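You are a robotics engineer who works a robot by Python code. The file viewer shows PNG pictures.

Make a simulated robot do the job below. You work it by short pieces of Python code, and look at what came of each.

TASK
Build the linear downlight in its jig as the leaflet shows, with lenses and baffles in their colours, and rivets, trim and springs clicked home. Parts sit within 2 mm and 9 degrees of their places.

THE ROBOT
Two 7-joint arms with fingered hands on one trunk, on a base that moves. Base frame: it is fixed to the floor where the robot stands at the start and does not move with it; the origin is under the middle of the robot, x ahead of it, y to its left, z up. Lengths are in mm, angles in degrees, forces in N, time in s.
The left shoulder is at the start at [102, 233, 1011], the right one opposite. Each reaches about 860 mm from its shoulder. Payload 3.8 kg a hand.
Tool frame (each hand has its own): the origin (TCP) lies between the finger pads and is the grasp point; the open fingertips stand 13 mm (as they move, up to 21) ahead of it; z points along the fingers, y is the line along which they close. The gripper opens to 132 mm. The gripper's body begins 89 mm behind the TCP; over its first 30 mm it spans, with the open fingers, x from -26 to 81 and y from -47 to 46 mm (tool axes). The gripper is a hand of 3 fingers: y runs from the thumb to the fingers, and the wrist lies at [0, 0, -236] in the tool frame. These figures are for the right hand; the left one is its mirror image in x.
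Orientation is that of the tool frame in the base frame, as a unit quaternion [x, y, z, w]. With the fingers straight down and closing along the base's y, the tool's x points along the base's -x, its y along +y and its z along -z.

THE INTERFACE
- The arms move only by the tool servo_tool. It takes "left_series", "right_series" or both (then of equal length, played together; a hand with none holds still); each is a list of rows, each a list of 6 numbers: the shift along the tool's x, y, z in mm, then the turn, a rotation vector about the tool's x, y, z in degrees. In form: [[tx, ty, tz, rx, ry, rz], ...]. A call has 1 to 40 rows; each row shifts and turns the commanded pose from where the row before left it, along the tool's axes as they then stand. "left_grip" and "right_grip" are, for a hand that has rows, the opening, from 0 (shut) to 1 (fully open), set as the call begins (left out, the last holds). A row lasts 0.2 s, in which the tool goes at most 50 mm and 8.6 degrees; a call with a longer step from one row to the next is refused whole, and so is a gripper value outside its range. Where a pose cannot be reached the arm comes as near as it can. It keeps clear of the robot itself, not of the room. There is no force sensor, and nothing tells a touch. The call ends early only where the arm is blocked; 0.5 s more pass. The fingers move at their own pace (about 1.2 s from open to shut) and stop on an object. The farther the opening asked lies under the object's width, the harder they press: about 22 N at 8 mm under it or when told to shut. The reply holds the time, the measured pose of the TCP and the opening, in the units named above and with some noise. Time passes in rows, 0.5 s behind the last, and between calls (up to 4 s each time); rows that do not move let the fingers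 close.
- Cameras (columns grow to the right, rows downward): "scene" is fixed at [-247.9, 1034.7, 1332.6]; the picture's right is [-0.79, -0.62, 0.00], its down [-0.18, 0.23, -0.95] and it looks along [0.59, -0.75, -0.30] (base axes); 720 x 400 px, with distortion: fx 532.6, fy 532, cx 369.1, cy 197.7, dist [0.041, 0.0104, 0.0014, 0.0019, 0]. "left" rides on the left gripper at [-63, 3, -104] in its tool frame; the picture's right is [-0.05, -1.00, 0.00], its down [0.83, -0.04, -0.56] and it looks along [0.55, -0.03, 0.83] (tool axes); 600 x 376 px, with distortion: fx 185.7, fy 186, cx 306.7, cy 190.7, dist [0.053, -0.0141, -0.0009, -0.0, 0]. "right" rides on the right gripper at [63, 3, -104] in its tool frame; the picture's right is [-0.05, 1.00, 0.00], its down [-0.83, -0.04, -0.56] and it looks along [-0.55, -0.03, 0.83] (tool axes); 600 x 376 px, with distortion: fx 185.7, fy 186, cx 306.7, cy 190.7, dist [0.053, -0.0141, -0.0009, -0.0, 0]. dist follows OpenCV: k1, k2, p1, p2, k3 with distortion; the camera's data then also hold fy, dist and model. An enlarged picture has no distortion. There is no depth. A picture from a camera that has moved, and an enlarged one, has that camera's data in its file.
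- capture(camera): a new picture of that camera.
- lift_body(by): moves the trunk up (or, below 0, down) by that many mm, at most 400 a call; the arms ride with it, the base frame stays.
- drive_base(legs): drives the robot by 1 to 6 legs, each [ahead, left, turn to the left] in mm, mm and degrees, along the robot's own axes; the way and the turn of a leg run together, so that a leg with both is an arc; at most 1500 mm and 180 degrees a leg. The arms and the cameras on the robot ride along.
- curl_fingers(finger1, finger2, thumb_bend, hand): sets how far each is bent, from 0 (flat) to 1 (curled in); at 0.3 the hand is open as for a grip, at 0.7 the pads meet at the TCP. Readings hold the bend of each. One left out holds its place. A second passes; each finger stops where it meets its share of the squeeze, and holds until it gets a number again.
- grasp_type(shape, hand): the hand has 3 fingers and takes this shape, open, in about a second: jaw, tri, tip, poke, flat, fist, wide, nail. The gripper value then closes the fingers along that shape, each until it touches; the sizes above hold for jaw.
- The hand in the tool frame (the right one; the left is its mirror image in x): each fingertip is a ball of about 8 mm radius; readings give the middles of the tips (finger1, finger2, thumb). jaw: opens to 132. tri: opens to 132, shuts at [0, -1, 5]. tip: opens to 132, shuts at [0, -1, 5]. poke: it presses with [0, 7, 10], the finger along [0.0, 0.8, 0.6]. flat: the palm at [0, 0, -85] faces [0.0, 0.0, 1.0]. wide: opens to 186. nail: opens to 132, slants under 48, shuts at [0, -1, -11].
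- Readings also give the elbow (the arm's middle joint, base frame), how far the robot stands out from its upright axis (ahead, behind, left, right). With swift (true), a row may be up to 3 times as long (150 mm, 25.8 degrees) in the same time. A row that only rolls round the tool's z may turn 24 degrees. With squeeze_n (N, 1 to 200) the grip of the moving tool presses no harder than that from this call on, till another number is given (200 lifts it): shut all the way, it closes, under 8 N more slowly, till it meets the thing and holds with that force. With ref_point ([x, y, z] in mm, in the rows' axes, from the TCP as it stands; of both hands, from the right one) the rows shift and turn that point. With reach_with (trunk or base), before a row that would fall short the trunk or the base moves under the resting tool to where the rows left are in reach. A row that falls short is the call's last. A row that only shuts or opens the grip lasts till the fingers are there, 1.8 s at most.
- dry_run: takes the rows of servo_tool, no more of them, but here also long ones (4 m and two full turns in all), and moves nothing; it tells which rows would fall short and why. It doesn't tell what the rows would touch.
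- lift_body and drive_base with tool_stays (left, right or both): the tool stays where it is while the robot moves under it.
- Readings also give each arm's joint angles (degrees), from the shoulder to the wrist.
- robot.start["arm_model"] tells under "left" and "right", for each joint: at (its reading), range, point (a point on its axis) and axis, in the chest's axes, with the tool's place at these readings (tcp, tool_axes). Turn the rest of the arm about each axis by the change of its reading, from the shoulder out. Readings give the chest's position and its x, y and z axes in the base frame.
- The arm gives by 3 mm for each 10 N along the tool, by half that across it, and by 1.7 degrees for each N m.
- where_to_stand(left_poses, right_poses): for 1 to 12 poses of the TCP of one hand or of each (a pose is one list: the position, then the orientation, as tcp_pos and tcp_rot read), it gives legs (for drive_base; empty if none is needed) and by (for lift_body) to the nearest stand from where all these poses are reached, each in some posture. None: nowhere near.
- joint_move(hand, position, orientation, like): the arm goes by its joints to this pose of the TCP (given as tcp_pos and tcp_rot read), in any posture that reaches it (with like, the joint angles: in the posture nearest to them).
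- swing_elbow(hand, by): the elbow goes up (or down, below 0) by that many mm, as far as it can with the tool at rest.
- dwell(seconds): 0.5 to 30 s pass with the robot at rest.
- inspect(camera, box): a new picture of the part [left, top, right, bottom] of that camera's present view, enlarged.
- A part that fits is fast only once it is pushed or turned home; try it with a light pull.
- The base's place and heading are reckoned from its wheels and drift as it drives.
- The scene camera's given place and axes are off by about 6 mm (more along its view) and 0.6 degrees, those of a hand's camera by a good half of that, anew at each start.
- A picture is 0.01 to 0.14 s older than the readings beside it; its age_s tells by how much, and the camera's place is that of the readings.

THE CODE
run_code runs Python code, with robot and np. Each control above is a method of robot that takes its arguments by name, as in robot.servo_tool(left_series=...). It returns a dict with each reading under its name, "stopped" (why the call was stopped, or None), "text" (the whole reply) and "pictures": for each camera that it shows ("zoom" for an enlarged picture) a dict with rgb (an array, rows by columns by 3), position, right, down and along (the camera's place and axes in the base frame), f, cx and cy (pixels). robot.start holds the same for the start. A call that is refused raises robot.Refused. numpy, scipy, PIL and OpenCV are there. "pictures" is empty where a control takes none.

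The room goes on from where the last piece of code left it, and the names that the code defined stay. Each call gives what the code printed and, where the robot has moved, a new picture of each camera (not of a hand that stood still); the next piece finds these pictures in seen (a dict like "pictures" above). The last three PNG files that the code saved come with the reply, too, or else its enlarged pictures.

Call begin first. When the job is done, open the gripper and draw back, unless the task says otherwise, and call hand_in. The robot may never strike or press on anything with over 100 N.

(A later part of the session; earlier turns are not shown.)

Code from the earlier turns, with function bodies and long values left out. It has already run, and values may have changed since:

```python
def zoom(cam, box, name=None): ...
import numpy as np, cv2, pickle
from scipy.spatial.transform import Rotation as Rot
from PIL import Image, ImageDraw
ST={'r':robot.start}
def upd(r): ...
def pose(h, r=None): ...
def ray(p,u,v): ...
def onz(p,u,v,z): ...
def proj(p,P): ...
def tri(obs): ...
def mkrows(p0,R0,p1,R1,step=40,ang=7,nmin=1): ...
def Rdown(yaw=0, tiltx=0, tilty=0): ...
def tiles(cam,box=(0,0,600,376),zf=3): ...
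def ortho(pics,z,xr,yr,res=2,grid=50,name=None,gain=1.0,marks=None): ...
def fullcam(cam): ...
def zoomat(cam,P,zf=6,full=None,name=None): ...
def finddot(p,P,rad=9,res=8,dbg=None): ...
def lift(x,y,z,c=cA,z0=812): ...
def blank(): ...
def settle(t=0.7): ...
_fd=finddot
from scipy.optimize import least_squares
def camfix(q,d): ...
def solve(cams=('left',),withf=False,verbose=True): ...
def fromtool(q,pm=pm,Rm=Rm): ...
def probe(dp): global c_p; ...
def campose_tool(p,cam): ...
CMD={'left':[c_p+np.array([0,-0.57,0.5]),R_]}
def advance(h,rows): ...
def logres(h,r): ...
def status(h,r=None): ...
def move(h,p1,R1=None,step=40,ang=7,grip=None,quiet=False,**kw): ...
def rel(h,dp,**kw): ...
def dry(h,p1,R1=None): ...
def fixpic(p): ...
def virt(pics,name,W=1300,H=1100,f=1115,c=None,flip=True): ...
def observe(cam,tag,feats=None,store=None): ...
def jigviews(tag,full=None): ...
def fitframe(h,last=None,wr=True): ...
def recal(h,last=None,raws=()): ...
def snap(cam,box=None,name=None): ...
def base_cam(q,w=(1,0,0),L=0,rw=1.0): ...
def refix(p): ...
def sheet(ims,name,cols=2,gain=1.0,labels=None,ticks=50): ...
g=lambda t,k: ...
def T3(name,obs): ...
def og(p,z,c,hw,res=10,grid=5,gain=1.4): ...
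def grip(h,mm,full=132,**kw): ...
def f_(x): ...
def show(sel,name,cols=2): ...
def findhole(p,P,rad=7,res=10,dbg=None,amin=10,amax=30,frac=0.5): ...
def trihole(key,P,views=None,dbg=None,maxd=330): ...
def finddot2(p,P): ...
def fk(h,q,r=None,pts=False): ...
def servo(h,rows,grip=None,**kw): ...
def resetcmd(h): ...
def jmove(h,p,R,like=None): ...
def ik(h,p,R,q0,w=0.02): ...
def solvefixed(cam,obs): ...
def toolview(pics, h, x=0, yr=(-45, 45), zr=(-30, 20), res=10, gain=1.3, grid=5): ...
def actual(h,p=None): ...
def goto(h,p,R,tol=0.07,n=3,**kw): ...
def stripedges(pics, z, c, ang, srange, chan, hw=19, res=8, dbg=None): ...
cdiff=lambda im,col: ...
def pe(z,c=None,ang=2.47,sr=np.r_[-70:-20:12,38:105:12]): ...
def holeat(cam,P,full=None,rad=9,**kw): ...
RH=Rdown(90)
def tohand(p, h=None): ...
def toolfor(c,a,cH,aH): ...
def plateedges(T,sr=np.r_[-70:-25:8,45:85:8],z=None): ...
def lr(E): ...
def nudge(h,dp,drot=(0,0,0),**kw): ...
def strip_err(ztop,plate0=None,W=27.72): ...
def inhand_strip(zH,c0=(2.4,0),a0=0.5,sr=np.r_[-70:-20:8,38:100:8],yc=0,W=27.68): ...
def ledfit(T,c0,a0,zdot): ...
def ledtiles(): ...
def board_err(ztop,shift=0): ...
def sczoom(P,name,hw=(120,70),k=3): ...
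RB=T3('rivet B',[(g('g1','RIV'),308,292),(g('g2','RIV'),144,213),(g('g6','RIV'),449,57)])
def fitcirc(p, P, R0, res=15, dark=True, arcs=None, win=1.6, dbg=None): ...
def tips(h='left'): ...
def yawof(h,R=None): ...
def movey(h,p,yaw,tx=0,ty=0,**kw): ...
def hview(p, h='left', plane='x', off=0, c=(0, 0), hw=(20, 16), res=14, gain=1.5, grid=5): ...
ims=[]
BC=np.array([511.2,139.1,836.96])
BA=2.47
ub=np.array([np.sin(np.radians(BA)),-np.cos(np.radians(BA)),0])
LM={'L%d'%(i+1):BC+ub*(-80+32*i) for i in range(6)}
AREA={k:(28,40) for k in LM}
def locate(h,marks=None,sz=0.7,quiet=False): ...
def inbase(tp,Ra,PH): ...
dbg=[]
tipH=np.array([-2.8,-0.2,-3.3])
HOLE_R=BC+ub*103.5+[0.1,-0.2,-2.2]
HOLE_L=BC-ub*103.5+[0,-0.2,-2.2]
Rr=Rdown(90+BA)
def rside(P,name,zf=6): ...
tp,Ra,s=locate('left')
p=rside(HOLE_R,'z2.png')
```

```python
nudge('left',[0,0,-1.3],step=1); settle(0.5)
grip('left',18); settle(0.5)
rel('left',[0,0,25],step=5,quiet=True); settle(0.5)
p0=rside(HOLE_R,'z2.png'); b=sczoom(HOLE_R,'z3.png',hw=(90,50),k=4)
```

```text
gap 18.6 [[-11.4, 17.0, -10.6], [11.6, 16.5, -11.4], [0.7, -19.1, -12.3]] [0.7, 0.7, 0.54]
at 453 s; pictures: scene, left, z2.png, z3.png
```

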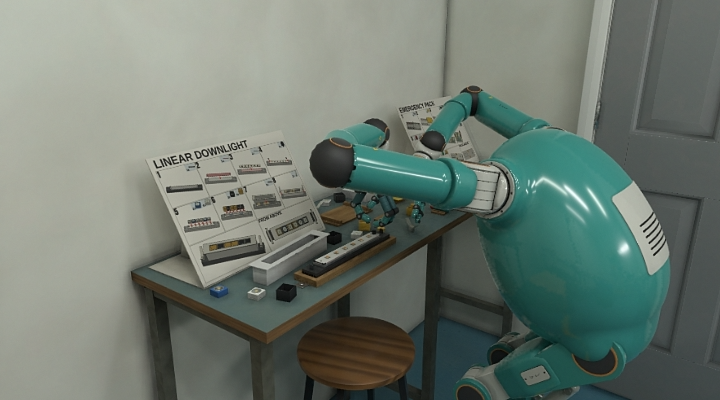

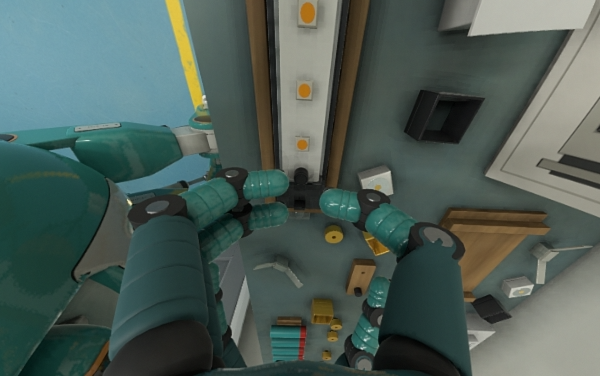

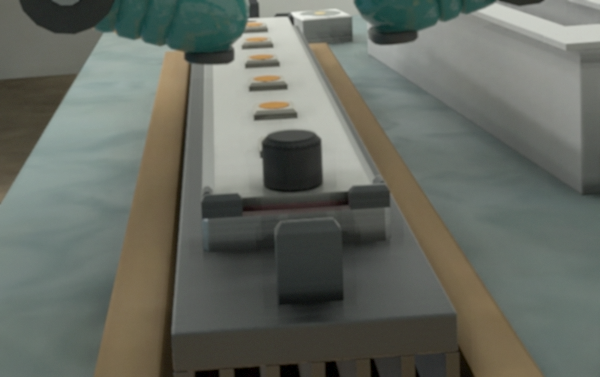

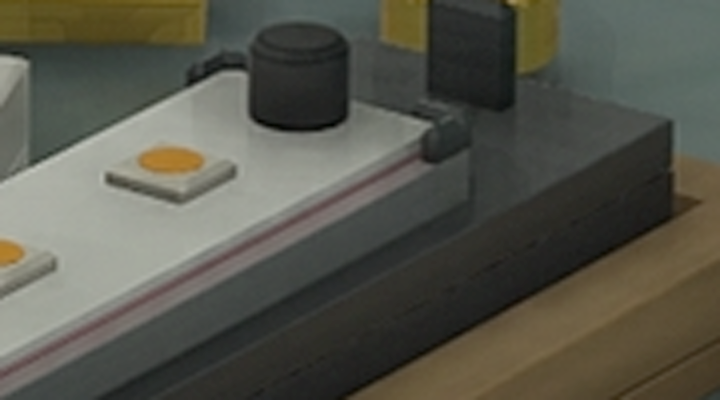

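```python
rel('left',[0,0,30],step=10,quiet=True)
r=upd(robot.grasp_type(shape='poke',hand='left')); settle(0.5); tips()
p=zoomat('right',CMD['left'][0]+[0,0,10],3); Image.fromarray(hview(p,c=(0,15),hw=(70,40),res=6,grid=10)).save('o1.png')
```

```text
t 456.5 gap 0.0 [[-12.3, 15.8, -20.4], [12.4, 15.3, -19.9], [-0.1, 28.2, -15.9]] [0.73, 0.73, 1.0] tcp [518.0, 35.2, 888.8]
view from az -94.7 el 2.1; right in picture = [ 1.   -0.08  0.  ]
at 457 s; pictures: scene, left, o1.png
```

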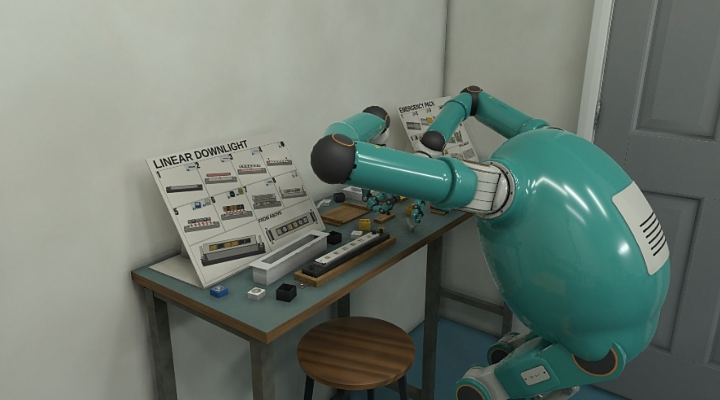

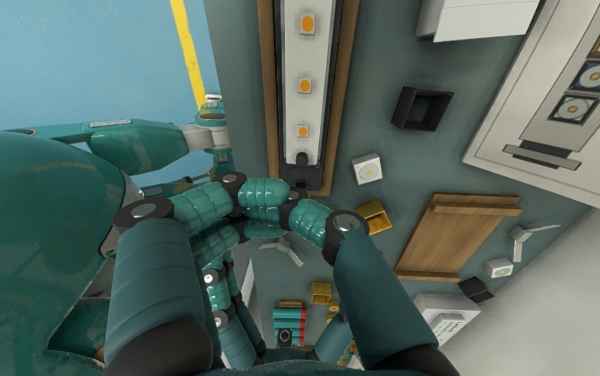

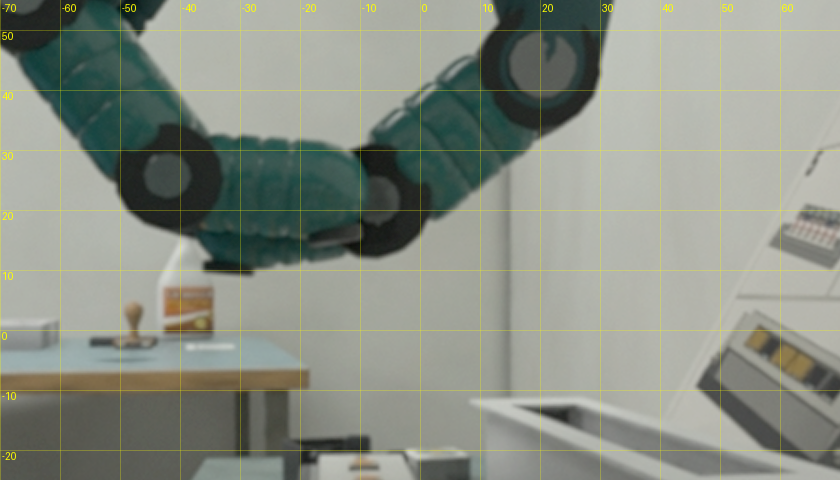

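```python
r=upd(robot.grasp_type(shape='jaw',hand='left')); settle(1.0); tips()
grip('left',132,squeeze_n=200)
```

```text
t 458.4 gap 131.9 [[-12.3, 74.1, 5.8], [11.8, 73.8, 6.3], [-0.1, -74.8, 3.8]] [0.3, 0.3, 0.27] tcp [518.0, 35.2, 888.8]
gap 131.9 [[-12.3, 74.1, 5.8], [11.8, 73.8, 6.3], [-0.1, -74.8, 3.8]] [0.3, 0.3, 0.27]
at 459 s; pictures: scene, left
```

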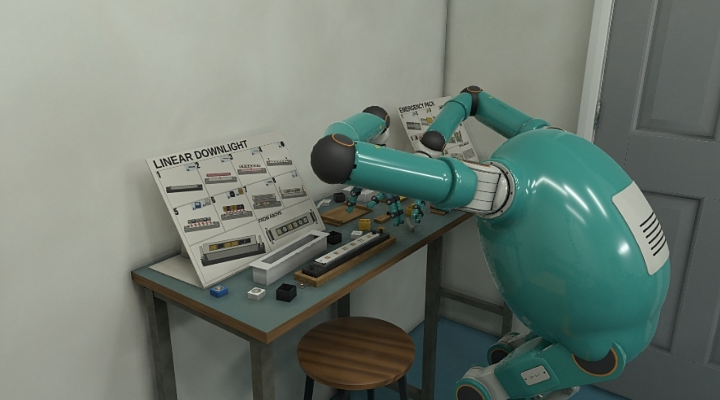

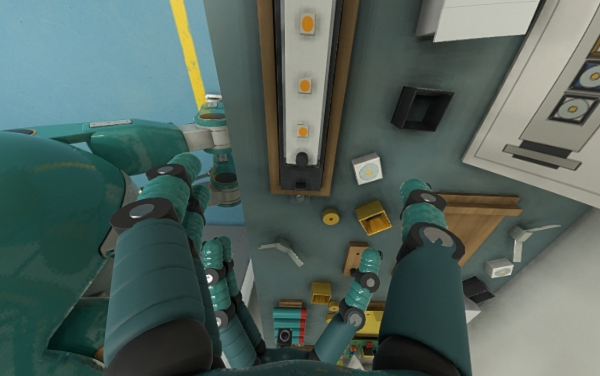

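```python
grip('left',70); r=settle(0.5); tips()
th=np.array(r['left_fingertips'][2]); 
def Hof(pt): return RH.apply(pt)
thH=np.array([43.7,0,-12.5]); print(Hof(th))
top=HOLE_R+[0,0,8]
p0=top-(Rr*RH.inv()).apply(thH)
move('left',p0+[0,0,4],Rr,step=10); settle(0.5)
tp,Ra,s=locate('left'); bias=tp-CMD['left'][0]
p=rside(HOLE_R,'z1.png')
for d in (0,2,4,6,8):
    r=move('left',p0-bias*[1,1,0]+[0,0,-d],step=1,quiet=True); settle(0.5)
    tp,Ra,s=locate('left',sz=3,quiet=True); F=(tp[2]-CMD['left'][0][2]-bias[2])/0.3
    print(d,'true z',round(tp[2],2),'F~',round(F,1),ST['r']['left_fingertips'][2],ST['r']['left_bend'])
    if r['stopped'] or F>22: break
p=rside(HOLE_R,'z2.png')
```

```text
gap 69.3 [[-12.1, 42.1, 5.1], [12.5, 42.3, 4.1], [0.3, -43.4, 4.1]] [0.49, 0.49, 0.49]
  t 461.3 gap 70.1 [[-12.1, 43.3, 5.4], [11.8, 42.8, 5.6], [0.3, -43.4, 4.1]] [0.49, 0.49, 0.49] tcp [518.0, 35.2, 888.8]
[43.4 -0.3 -4.1]
NOTE: ['left hand out of reach, approached as far as the arm can: row 5 (row 5: joint 4 at its end (1 is at the shoulder); short by 6.0 mm and 0.0 degrees)']
STOPPED: short
left cmd [485.79  34.38 867.26] rpy [ 0.02  0.06 92.49] err None None gap 70.1 q [114.3, 96.4, -57.7, 143.9, -66.2, 91.5, 79.5]
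locate left ['L4', 'L5', 'L6'] shift [-0.81 -0.23  0.4 ] res 0.04 true-cmd [-0.81 -0.27  0.42]
0 true z 861.5 F~ 19.4 [0.3, -43.4, 4.1] [0.49, 0.49, 0.49]
2 true z 859.46 F~ 19.2 [0.3, -43.4, 4.1] [0.49, 0.49, 0.49]
4 true z 859.47 F~ 26.0 [0.3, -43.4, 4.1] [0.49, 0.49, 0.49]
at 470 s; pictures: scene, left, z1.png, z2.png
```

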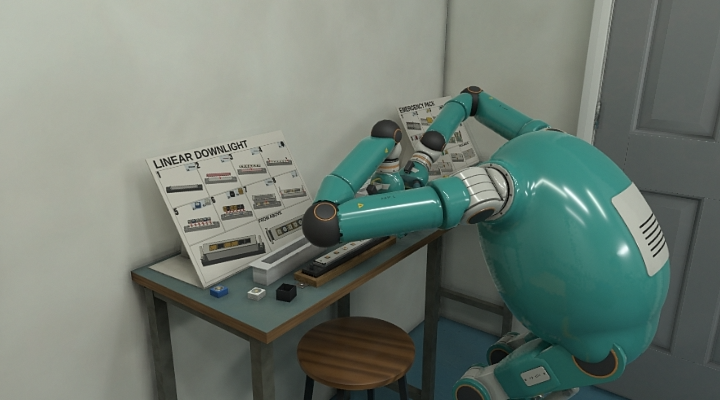

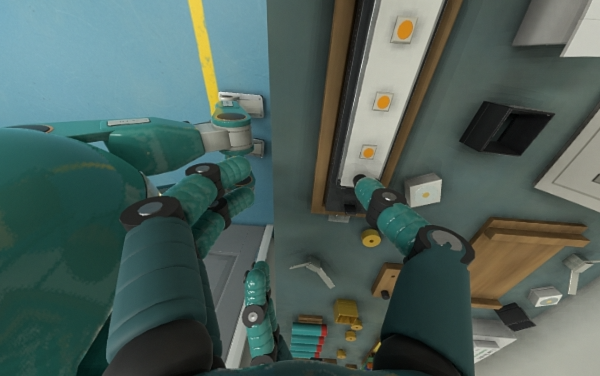

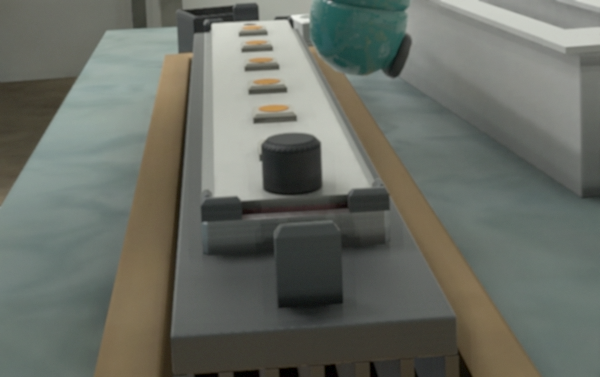

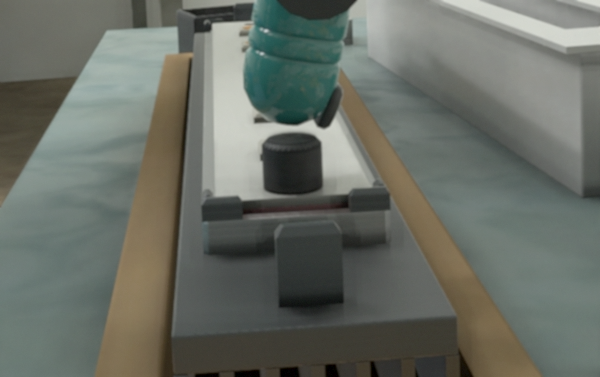

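```python
print(ST['r']['text'])
r=rel('left',[50,0,40],step=15); settle(0.5); print(ST['r']['left_elbow'],ST['r']['chest position'])
```

```text
time: 469.8
left_tcp_pos: [472.5, 36.9, 859.2]
left_tcp_rot: [0.731, -0.682, -0.006, 0.014]
left_finger_gap: 70.2
left_shape: jaw
left_bend: [0.49, 0.49, 0.49]
left_fingertips: [[-12.1, 43.3, 5.4], [11.8, 42.8, 5.6], [0.3, -43.4, 4.1]]
left_joint angles: [77.3, 75.8, -10.2, 143.5, -66.6, 115.1, 91.6]
left_elbow: [437.9, 302.5, 956.3]
right_tcp_pos: [516.8, -50.8, 874.1]
right_tcp_rot: [-0.64, 0.642, 0.299, 0.3]
right_finger_gap: 132.0
right_shape: jaw
right_bend: [0.3, 0.3, 0.3]
right_fingertips: [[11.7, 73.6, 5.0], [-11.9, 74.4, 5.1], [-0.2, -74.7, 4.0]]
right_joint angles: [137.8, 50.5, -93.3, 126.9, -102.6, 24.6, 119.9]
right_elbow: [549.6, -518.0, 1110.8]
trunk travel left (down, up): [-300.0, 181.0]
robot x, y, heading: [153.0, -200.8, 0.1]
stands out: [464.0, 290.0, 575.0, 384.0]
chest position: [208.3, -198.2, 999.4]
chest axes: [[0.8417, -0.0034, -0.54], [0.004, 1.0, 0.0], [0.54, -0.0022, 0.8417]]
left cmd [522.91  33.88 891.26] rpy [ 0.02  0.06 92.49] err [2.09 5.72 7.14] [-0.86  1.5   1.48] gap 70.2 q [94.1, 84.4, -29.2, 131.7, -66.5, 108.4, 79.9]
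[436.1, 304.7, 1026.1] [206.9, -198.7, 1003.0]
at 472 s; pictures: scene, left
```

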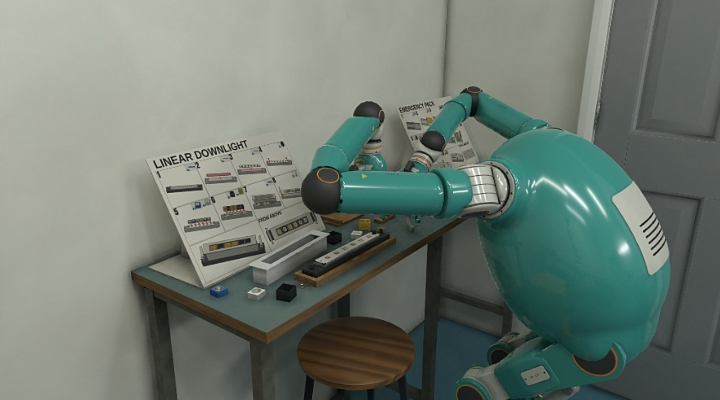

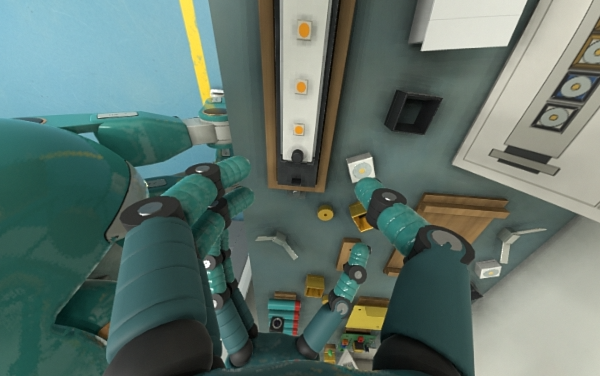

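```python
r=upd(robot.swing_elbow(hand='left',by=80)); print(r['left_elbow'],r['left_joint angles']); settle(0.5)
resetcmd('left')
def jiggle(h,pts):
    for p,R in pts:
        r=move(h,p,R,quiet=True); settle(0.5); snap(h)
        if r['stopped']: return
    recal(h)
move('right',[540,-200,900],Rdown(90,0,-50),quiet=True)
jiggle('left',[([560,60,920],Rdown(60)),([560,200,920],Rdown(30)),([600,100,930],Rdown(-20)),([560,200,920],Rdown(-60)),([600,0,920],Rdown(-90)),([580,100,900],Rdown(-40)),([560,40,900],Rdown(-87.5))])
status('left'); tp,Ra,s=locate('left'); blank()
```

```text
[400.5, 306.6, 1107.6] [130.6, 95.2, -73.4, 133.1, -63.2, 93.2, 72.7]
left frame fit [-1.1   0.63 -0.02 -0.04 -0.26 -0.03] n 7 chi 0.9478176562936852
left cmd [558.93  40.63 899.95] rpy [  0.26  -0.05 -87.53] err [-0.12 -0.86 -0.48] [-0.02 -0.2  -0.27] gap 70.2 q [125.6, 91.5, -69.1, 127.7, -67.6, 95.2, -110.7]
locate left ['L2', 'L3', 'L4', 'L5', 'L6'] shift [-0.26 -0.83 -0.01] res 0.21 true-cmd [-0.27 -1.   -0.12]
at 491 s; pictures: scene, right, left, b.png
```

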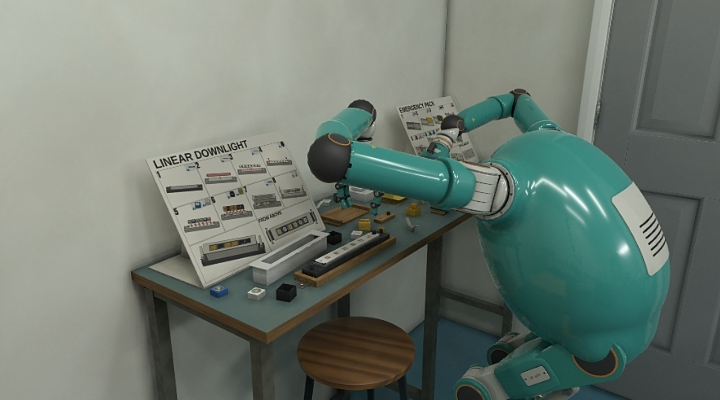

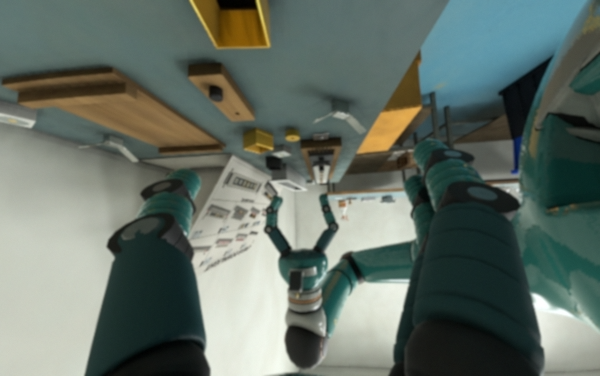

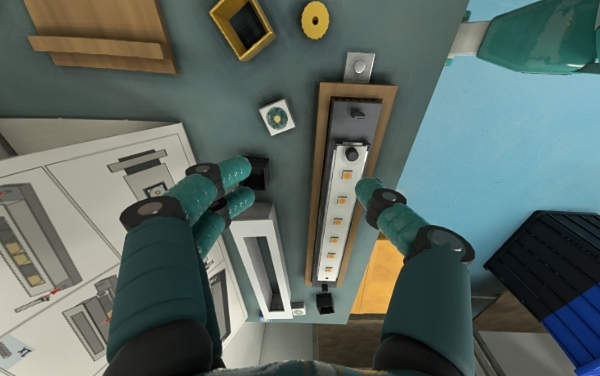

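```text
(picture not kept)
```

```python
move('right',[516,-110,876],Rdown(90,0,-50),quiet=True)
Rm_=Rdown(-90+BA)
def press(top,R,thH,Fmax=22,steps=(0,1.5,3,4.5,6,7.5,9,10.5,12),look=None,marks=None):
    p0=top-(R*RH.inv()).apply(thH)
    r=move('left',p0+[0,0,20],R,step=20,quiet=True)
    if not r['stopped']: r=move('left',p0+[0,0,3],R,step=8,quiet=True)
    if r['stopped']: return
    settle(0.5); tp,Ra,s=locate('left',marks); bias=tp-CMD['left'][0]; print('q',ST['r']['left_joint angles'])
    if look: look(-1)
    for i,d in enumerate(steps):
        r=move('left',p0-bias+[0,0,-d],step=1,quiet=True); settle(0.5)
        tp,Ra,s=locate('left',marks,sz=4,quiet=True); F=(tp[2]-CMD['left'][0][2]-bias[2])/0.3
        print(d,'true-contact',np.round(inbase(tp,Ra,thH)-top,2),'F~',round(F,1),ST['r']['left_fingertips'][2],ST['r']['left_bend'])
        if r['stopped'] or F>Fmax: break
    if look: look(i)
    settle(0.5)
    move('left',p0-bias+[0,0,15],step=5,quiet=True); settle(0.5)
def look(i): rside(HOLE_R,'z1.png' if i<0 else 'z2.png')
press(HOLE_R+[0,0,8],Rm_,thH,look=look)
p=rside(HOLE_R,'z3.png')
```

```text
locate left ['L1', 'L2', 'L3', 'L4', 'L5'] shift [-0.52 -0.07 -0.11] res 0.11 true-cmd [-0.44 -0.02 -0.22]
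q [120.0, 91.1, -70.9, 130.2, -72.7, 90.0, -110.0]
0 true-contact [ 0.2  -0.29  0.37] F~ 1.1 [0.3, -43.4, 4.1] [0.49, 0.49, 0.48]
1.5 true-contact [ 0.02  0.38 -0.95] F~ 1.4 [0.1, -44.5, 4.2] [0.49, 0.49, 0.48]
3 true-contact [-0.41 -0.38 -0.28] F~ 8.5 [-0.1, -44.9, 4.0] [0.49, 0.49, 0.49]
4.5 true-contact [-0.02 -0.44 -0.65] F~ 11.8 [-0.1, -44.9, 4.0] [0.49, 0.49, 0.48]
6 true-contact [-0.19 -0.29 -0.59] F~ 16.6 [-0.1, -44.9, 4.0] [0.49, 0.49, 0.49]
7.5 true-contact [-1.08  0.42 -2.09] F~ 16.3 [-0.1, -44.9, 4.0] [0.49, 0.49, 0.49]
9 true-contact [ 0.23 -0.13 -6.52] F~ 6.1 [-0.1, -44.9, 4.0] [0.49, 0.49, 0.49]
10.5 true-contact [ 0.12  0.04 -7.54] F~ 7.3 [-0.1, -44.9, 4.0] [0.49, 0.49, 0.49]
12 true-contact [ 0.08 -0.01 -8.41] F~ 8.5 [-0.1, -44.9, 4.0] [0.49, 0.49, 0.49]
at 507 s; pictures: scene, right, left, z1.png, z2.png, z3.png
```

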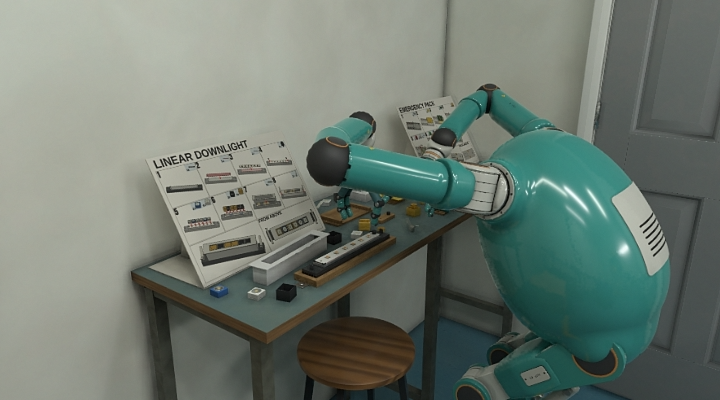

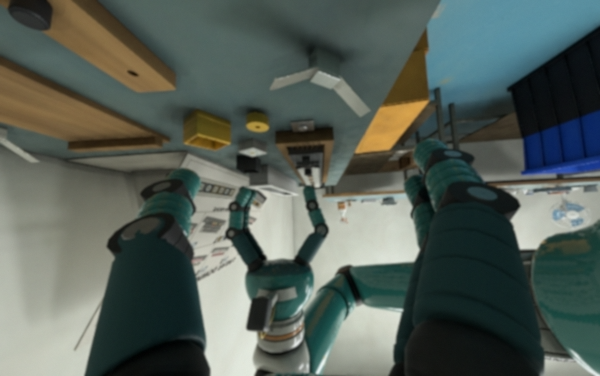

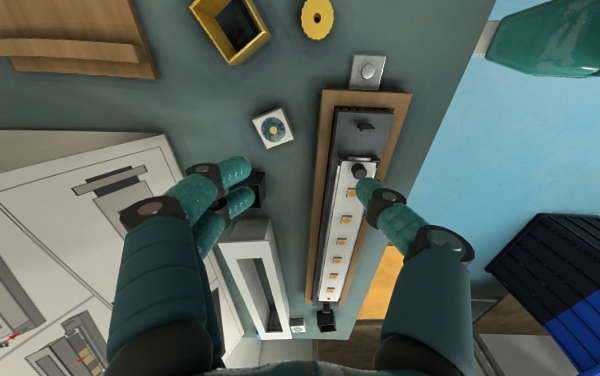

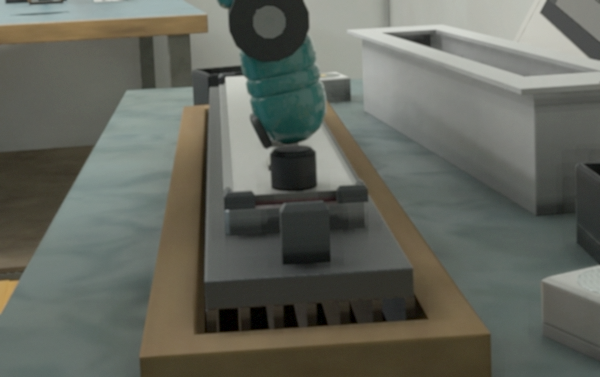

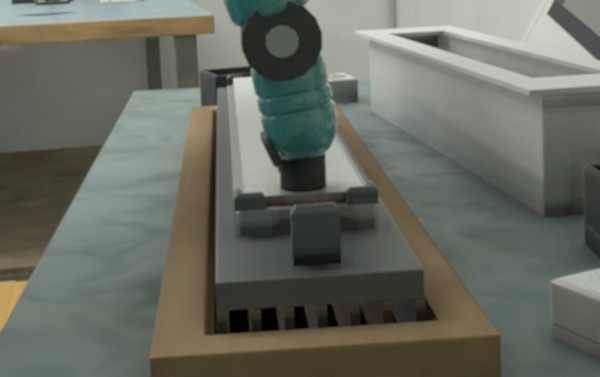

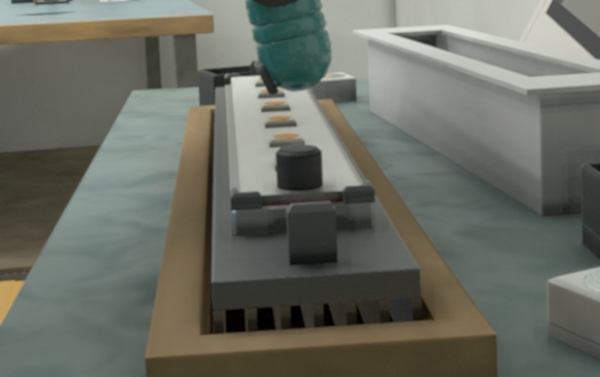

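```python
rel('left',[0,0,30],quiet=True)
b_before=b
b2=zoomat('scene',HOLE_R,6)
def cmpimg(b1,b2,P,name,hw=(45,30),k=6):
    ims=[]
    for q in (b1,b2):
        u,v=proj(q,P)[0]; M=np.array([[1/k,0,u-hw[0]],[0,1/k,v-hw[1]]])
        ims.append(cv2.warpAffine(q['rgb'],M,(2*hw[0]*k,2*hw[1]*k),flags=cv2.INTER_CUBIC|cv2.WARP_INVERSE_MAP))
    sheet(ims,name,gain=1.5,ticks=20)
cmpimg(b_before,b2,HOLE_R+[4,3,6],'o1.png')
```

```text
at 508 s; pictures: scene, left, o1.png
```

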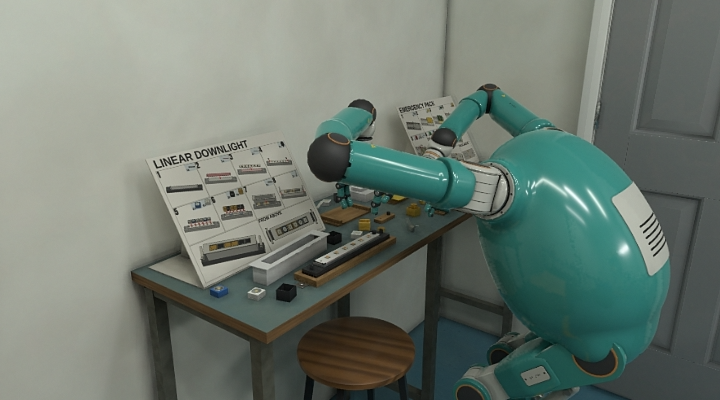

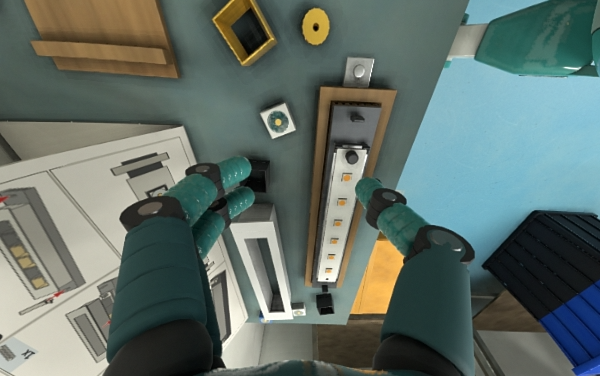

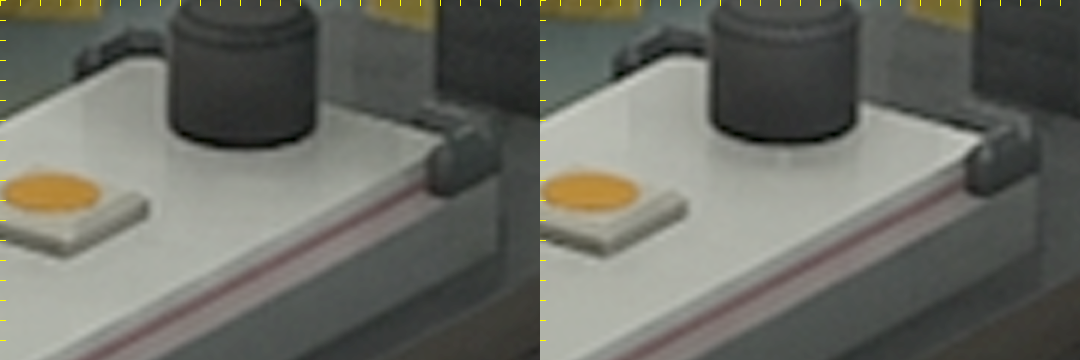

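```python
move('right',[540,-330,930],Rdown(90,0,-30),quiet=True)
movey('left',[600,-100,920],92.5)
r=upd(robot.grasp_type(shape='nail',hand='left')); grip('left',16)
move('left',[615,-162,832],Rdown(92.5),step=20); settle(0.5)
p=zoomat('left',RB,6); cR,rad,n=fitcirc(p,[RB[0],RB[1],817.7],5.5,arcs=np.arange(-180,1,5.)); print(cR,rad,n)
move('left',[cR[0]+2.2,cR[1]+0.1,810],step=8,quiet=True); settle(0.5)
p=zoomat('left',RB,6); cR2,rad,n=fitcirc(p,[RB[0],RB[1],817.7],5.5,arcs=np.arange(-180,1,5.)); print(cR2,rad,n, 'in hand',fitcirc(tohand(p),[-2.2,0,7.7],5.5,arcs=np.arange(-180,1,5.)))
move('left',[cR[0]+2.2,cR[1]+0.1,805.5],step=1.5); settle(0.5); tips()
p=zoomat('left',RB,6); print('in hand',fitcirc(tohand(p),[-2.2,0,11.7],5.5,arcs=np.arange(-180,1,5.)))
a=zoomat('left',RB,5,name='z2.png')
b=sczoom(RB,'z3.png',hw=(90,50),k=4)
```

```text
left cmd [ 600. -100.  920.] rpy [ 0.   0.  92.5] err [-0.7 -0.1  1.4] [-0.08 -0.08 -0.23] gap 70.1 q [144.5, 65.0, -87.1, 111.9, -64.1, 88.3, 78.8]
gap 16.9 [[-12.6, 14.4, -10.6], [12.0, 14.9, -10.6], [0.5, -17.6, -11.4]] [0.71, 0.71, 0.54]
left cmd [ 615. -162.  832.] rpy [ 0.   0.  92.5] err [-1.4 -0.1  1. ] [ 0.08  0.08 -0.23] gap 16.3 q [137.8, 52.2, -92.0, 107.9, -72.6, 78.6, 84.5]
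[ 614.57 -161.3   817.7 ] 5.371737270377508 31
[ 614.84 -161.11  817.7 ] 5.325293394462557 31 in hand (array([-1.45,  0.38,  7.7 ]), np.float64(5.287753105586834), 32)
left cmd [ 616.77 -161.2   805.5 ] rpy [ 0.   0.  92.5] err [-1.47  0.5   2.4 ] [-0.    0.   -0.23] gap 16.3 q [135.3, 51.6, -93.2, 108.4, -75.6, 76.4, 85.2]
  t 524.3 gap 16.3 [[-12.3, 16.2, -11.3], [12.0, 15.8, -11.8], [0.5, -17.6, -11.4]] [0.71, 0.71, 0.55] tcp [615.2, -160.7, 807.9]
in hand (array([-1.61, -0.08, 11.7 ]), np.float64(5.331103492067844), 31)
at 524 s; pictures: scene, right, left, z2.png, z3.png
```

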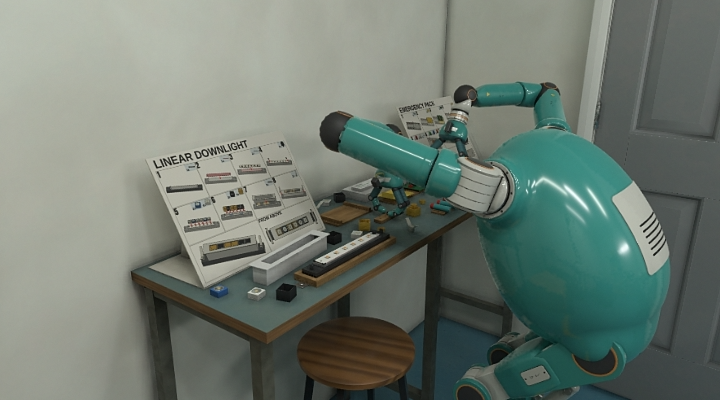

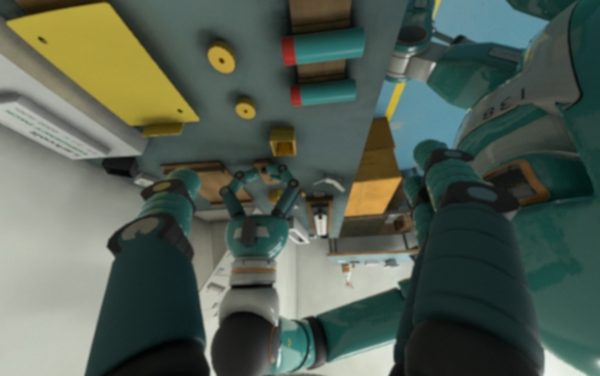

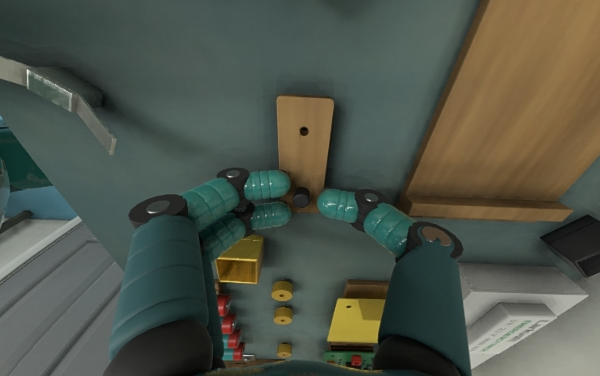

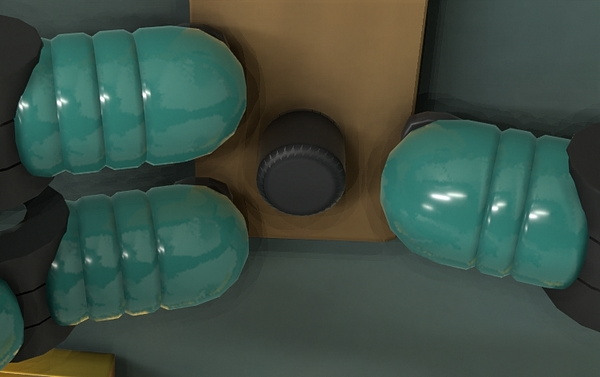

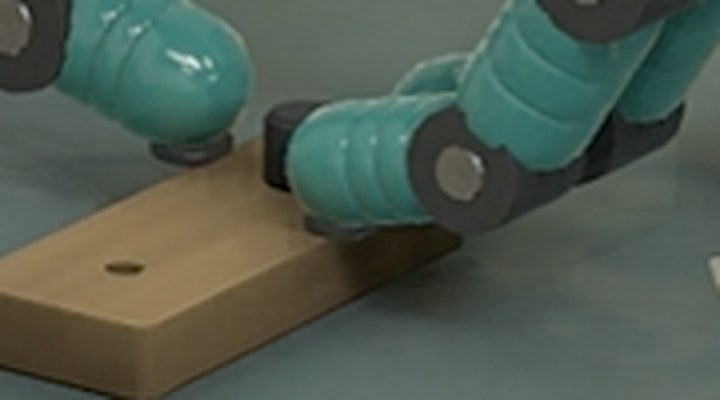

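```python
def rivH(z=11.7):
    p=zoomat('left',CMD['left'][0]+[0,0,12],6); return fitcirc(tohand(p),[-2.2,0,z],5.5,arcs=np.arange(-180,1,5.))[0]
prev=rivH()
for i in range(3):
    nudge('left',[0,0,-0.8]); settle(0.5); c=rivH(); print(c,c-prev,ST['r']['left_tcp_pos']); 
    if c[1]-prev[1]>-0.25: break
    prev=c
grip('left',0,squeeze_n=1.5); r=settle(1.0); tips()
rel('left',[0,0,5],step=2.5,quiet=True); settle(1.0); tips()
rel('left',[0,0,20],step=4,quiet=True); settle(0.5); tips()
a=zoomat('left',RB+[0,0,25],5,name='z2.png')
b=sczoom(RB+[0,0,12],'z3.png',hw=(90,50),k=4)
```

```text
[-1.62 -0.52 11.7 ] [-0.02 -0.47  0.  ] [615.8, -161.2, 808.1]
[-1.39 -0.56 11.7 ] [ 0.24 -0.04  0.  ] [615.5, -161.2, 808.2]
gap 0.7 [[-11.9, 5.7, -10.9], [12.0, 8.2, -11.2], [-0.3, -10.6, -11.8]] [0.75, 0.75, 0.86]
  t 528.0 gap 3.2 [[-11.9, 8.2, -12.3], [11.7, 8.2, -11.8], [0.4, -11.8, -13.1]] [0.75, 0.75, 0.89] tcp [616.2, -161.2, 806.1]
  t 529.8 gap 2.9 [[-12.2, 6.6, -12.0], [12.5, 7.7, -11.0], [0.4, -11.8, -13.1]] [0.75, 0.75, 0.89] tcp [616.1, -160.0, 809.8]
  t 531.6 gap 2.9 [[-12.2, 6.6, -12.0], [12.5, 7.7, -11.0], [0.4, -11.8, -13.1]] [0.75, 0.75, 0.89] tcp [616.1, -160.8, 830.6]
at 532 s; pictures: scene, left, z2.png, z3.png
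```

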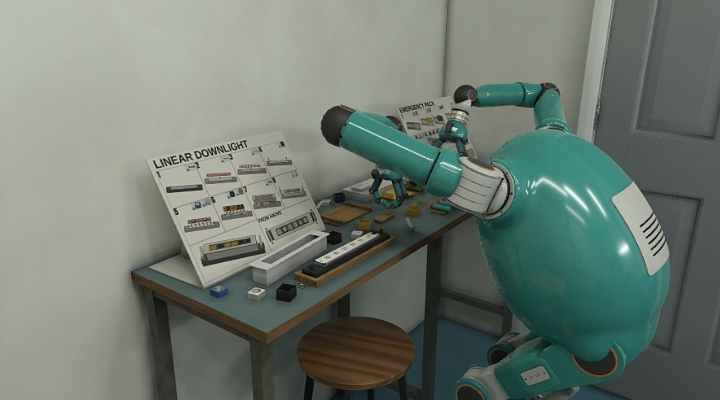

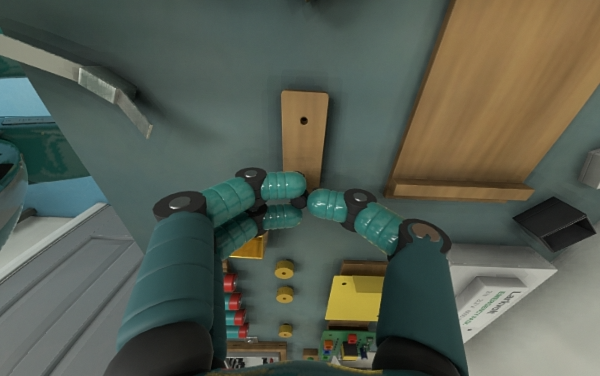

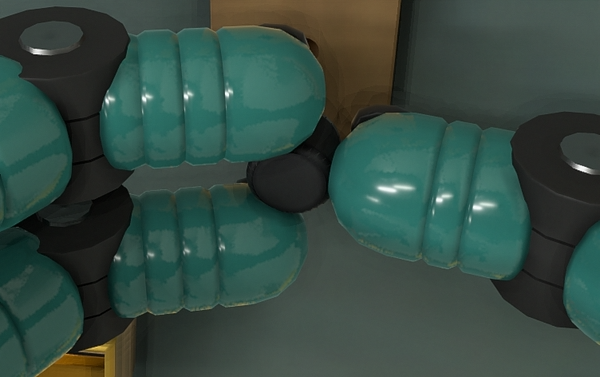

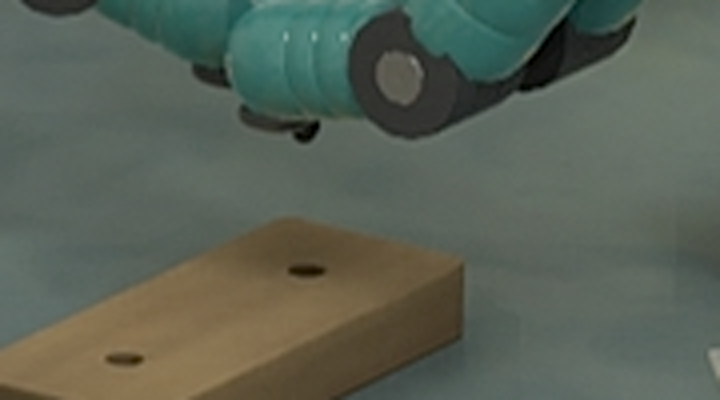

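```python
move('left',[612,-140,895],step=15,quiet=True)
move('left',[560,20,895],Rdown(92.5),step=20,quiet=True)
move('right',[560,-75,892],Rdown(90,0,-56)); settle(0.7); tips()
ims=[]
p=zoomat('right',CMD['left'][0],6); ims.append(hview(p,c=(0,4)))
move('left',[560,20,895],Rdown(40),quiet=True); settle(0.6)
p=zoomat('right',CMD['left'][0],6); ims.append(hview(p,c=(0,4)))
sheet(ims,'o1.png',ticks=0)
p=tohand(zoomat('left',CMD['left'][0]+[0,0,12],6)); dbg=[]
print(fitcirc(p,[-2.6,0,11.7],5.4,arcs=np.r_[-200:-140:4.,-100:-50:4.],dbg=dbg))
```

```text
right cmd [560. -75. 892.] rpy [  0. -56.  90.] err [0.4 0.3 1.2] [-0.12 -0.07 -0.04] gap 132.0 q [138.4, 57.5, -99.3, 123.5, -79.6, 14.0, 91.6]
  t 537.9 gap 2.9 [[-12.2, 6.6, -12.0], [12.5, 7.7, -11.0], [0.4, -11.8, -13.1]] [0.75, 0.75, 0.89] tcp [560.2, 19.4, 897.2]
view from az -93.7 el 0.9; right in picture = [ 1.   -0.06  0.  ]
view from az -41.0 el 1.0; right in picture = [0.66 0.75 0.  ]
(array([-2.59, -0.75, 11.7 ]), np.float64(5.669091424522735), 16)
at 540 s; pictures: scene, right, left, o1.png
```

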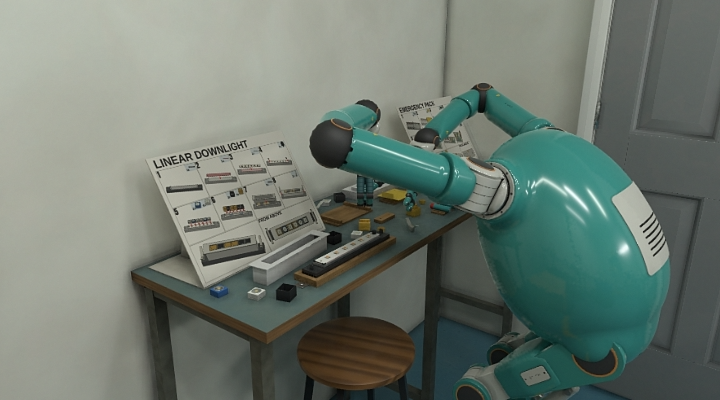

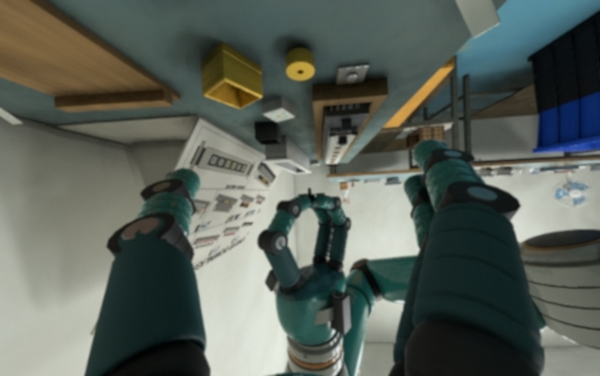

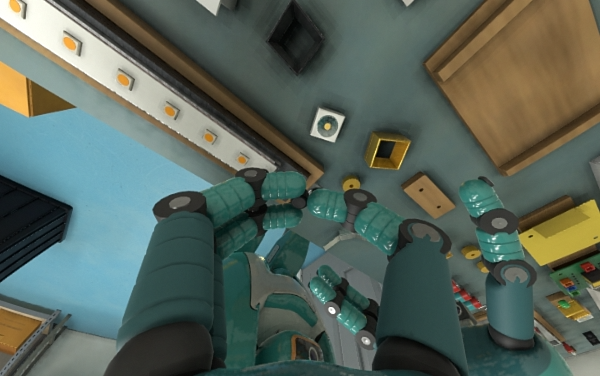

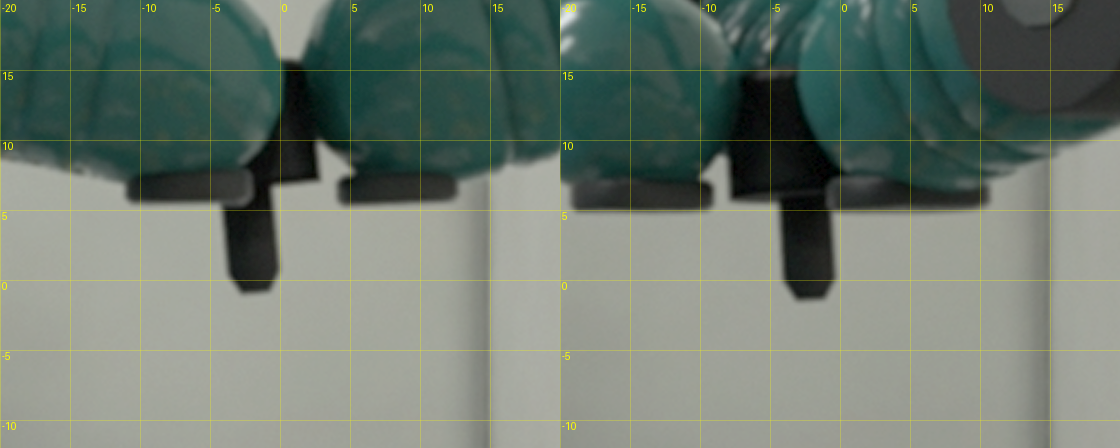

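```python
tipH=np.array([-1.85,-0.7,-3.0])
Rr2=Rot.from_euler('z',BA,degrees=True)*Rot.from_euler('y',5.3,degrees=True)*RH
off=(Rr2*RH.inv()).apply(tipH)
move('left',HOLE_L+[0,0,45]-off,Rr2,step=25,quiet=True)
move('right',[512,90,885],Rdown(90,0,-48),quiet=True)
move('left',HOLE_L+[0,0,3.5]-off,Rr2,step=10); settle(0.5); tips()
tp,Ra,s=locate('left'); print('tip - hole',inbase(tp,Ra,tipH)-HOLE_L)
p=rside(HOLE_L,'z1.png'); b=sczoom(HOLE_L,'z2.png',hw=(90,50),k=4)
```

```text
left cmd [508.83 243.09 841.08] rpy [ 5.3  -0.   92.47] err [-0.33  0.01  2.22] [-0.06  0.05 -0.28] gap 2.9 q [132.3, 122.8, -96.4, 121.9, -74.5, 93.5, 28.5]
  t 546.5 gap 2.9 [[-12.2, 6.6, -12.0], [12.5, 7.7, -11.0], [0.4, -11.8, -13.1]] [0.75, 0.75, 0.89] tcp [508.5, 243.2, 843.0]
locate left ['L2', 'L3', 'L4', 'L5', 'L6'] shift [-0.58  0.39  1.54] res 0.06 true-cmd [-0.42  0.48  2.05]
tip - hole [-0.43  0.49  5.55]
at 546 s; pictures: scene, right, left, z1.png, z2.png
```

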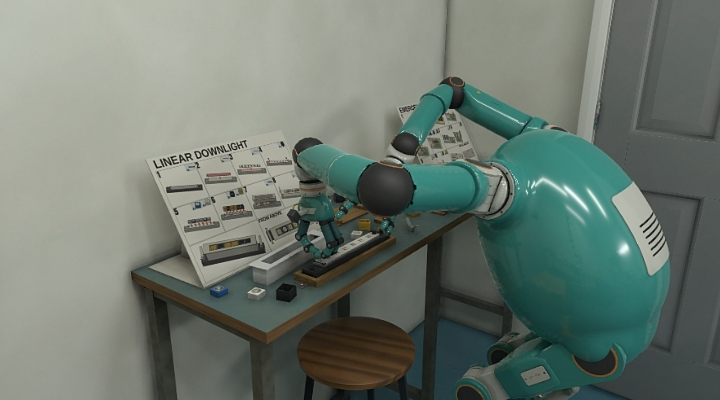

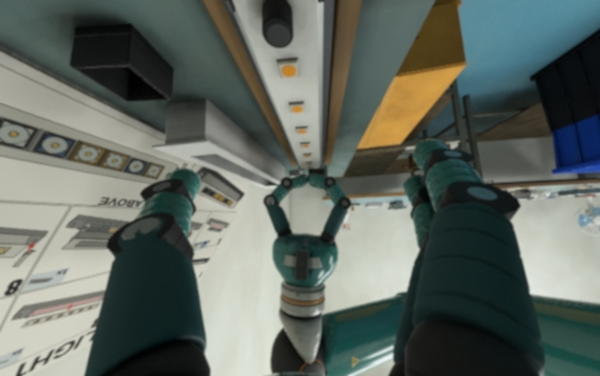

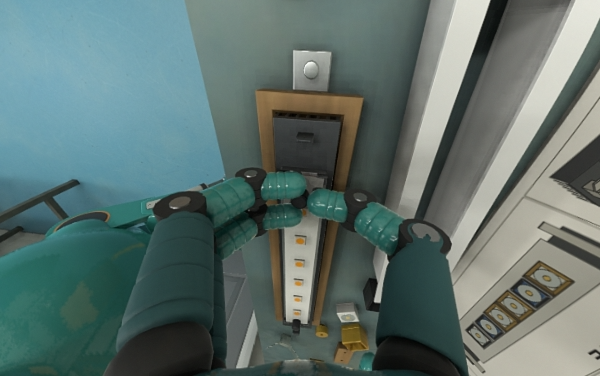

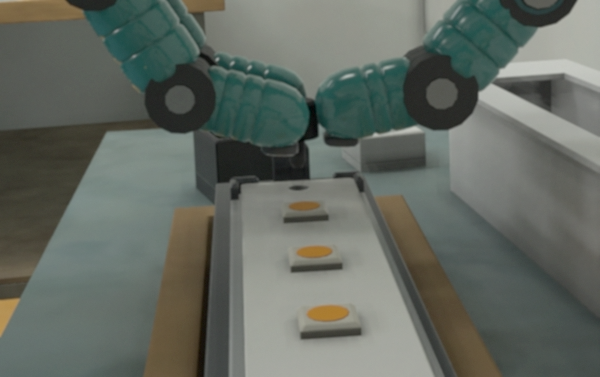

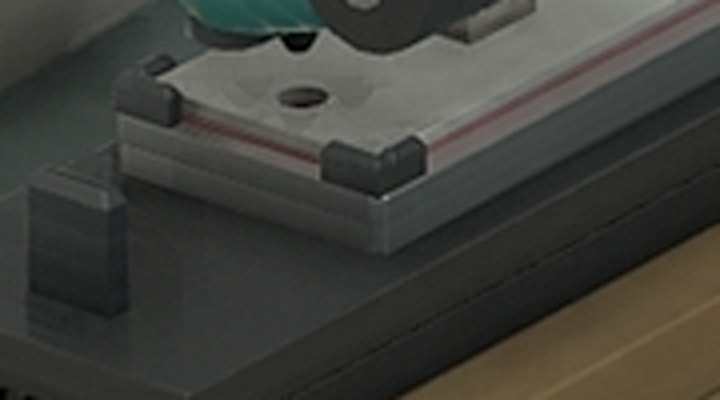

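```python
nudge('left',[0.3,-0.55,-4.3],step=2); settle(0.5)
tp,Ra,s=locate('left'); e=inbase(tp,Ra,tipH)-HOLE_L; print('tip - hole',e)
p=rside(HOLE_L,'z1.png'); b=sczoom(HOLE_L,'z2.png',hw=(90,50),k=4)
```

```text
locate left ['L2', 'L3', 'L4', 'L5', 'L6'] shift [-0.34  0.44  1.5 ] res 0.06 true-cmd [-0.18  0.43  1.8 ]
tip - hole [ 0.11 -0.11  1.01]
at 548 s; pictures: scene, left, z1.png, z2.png
```

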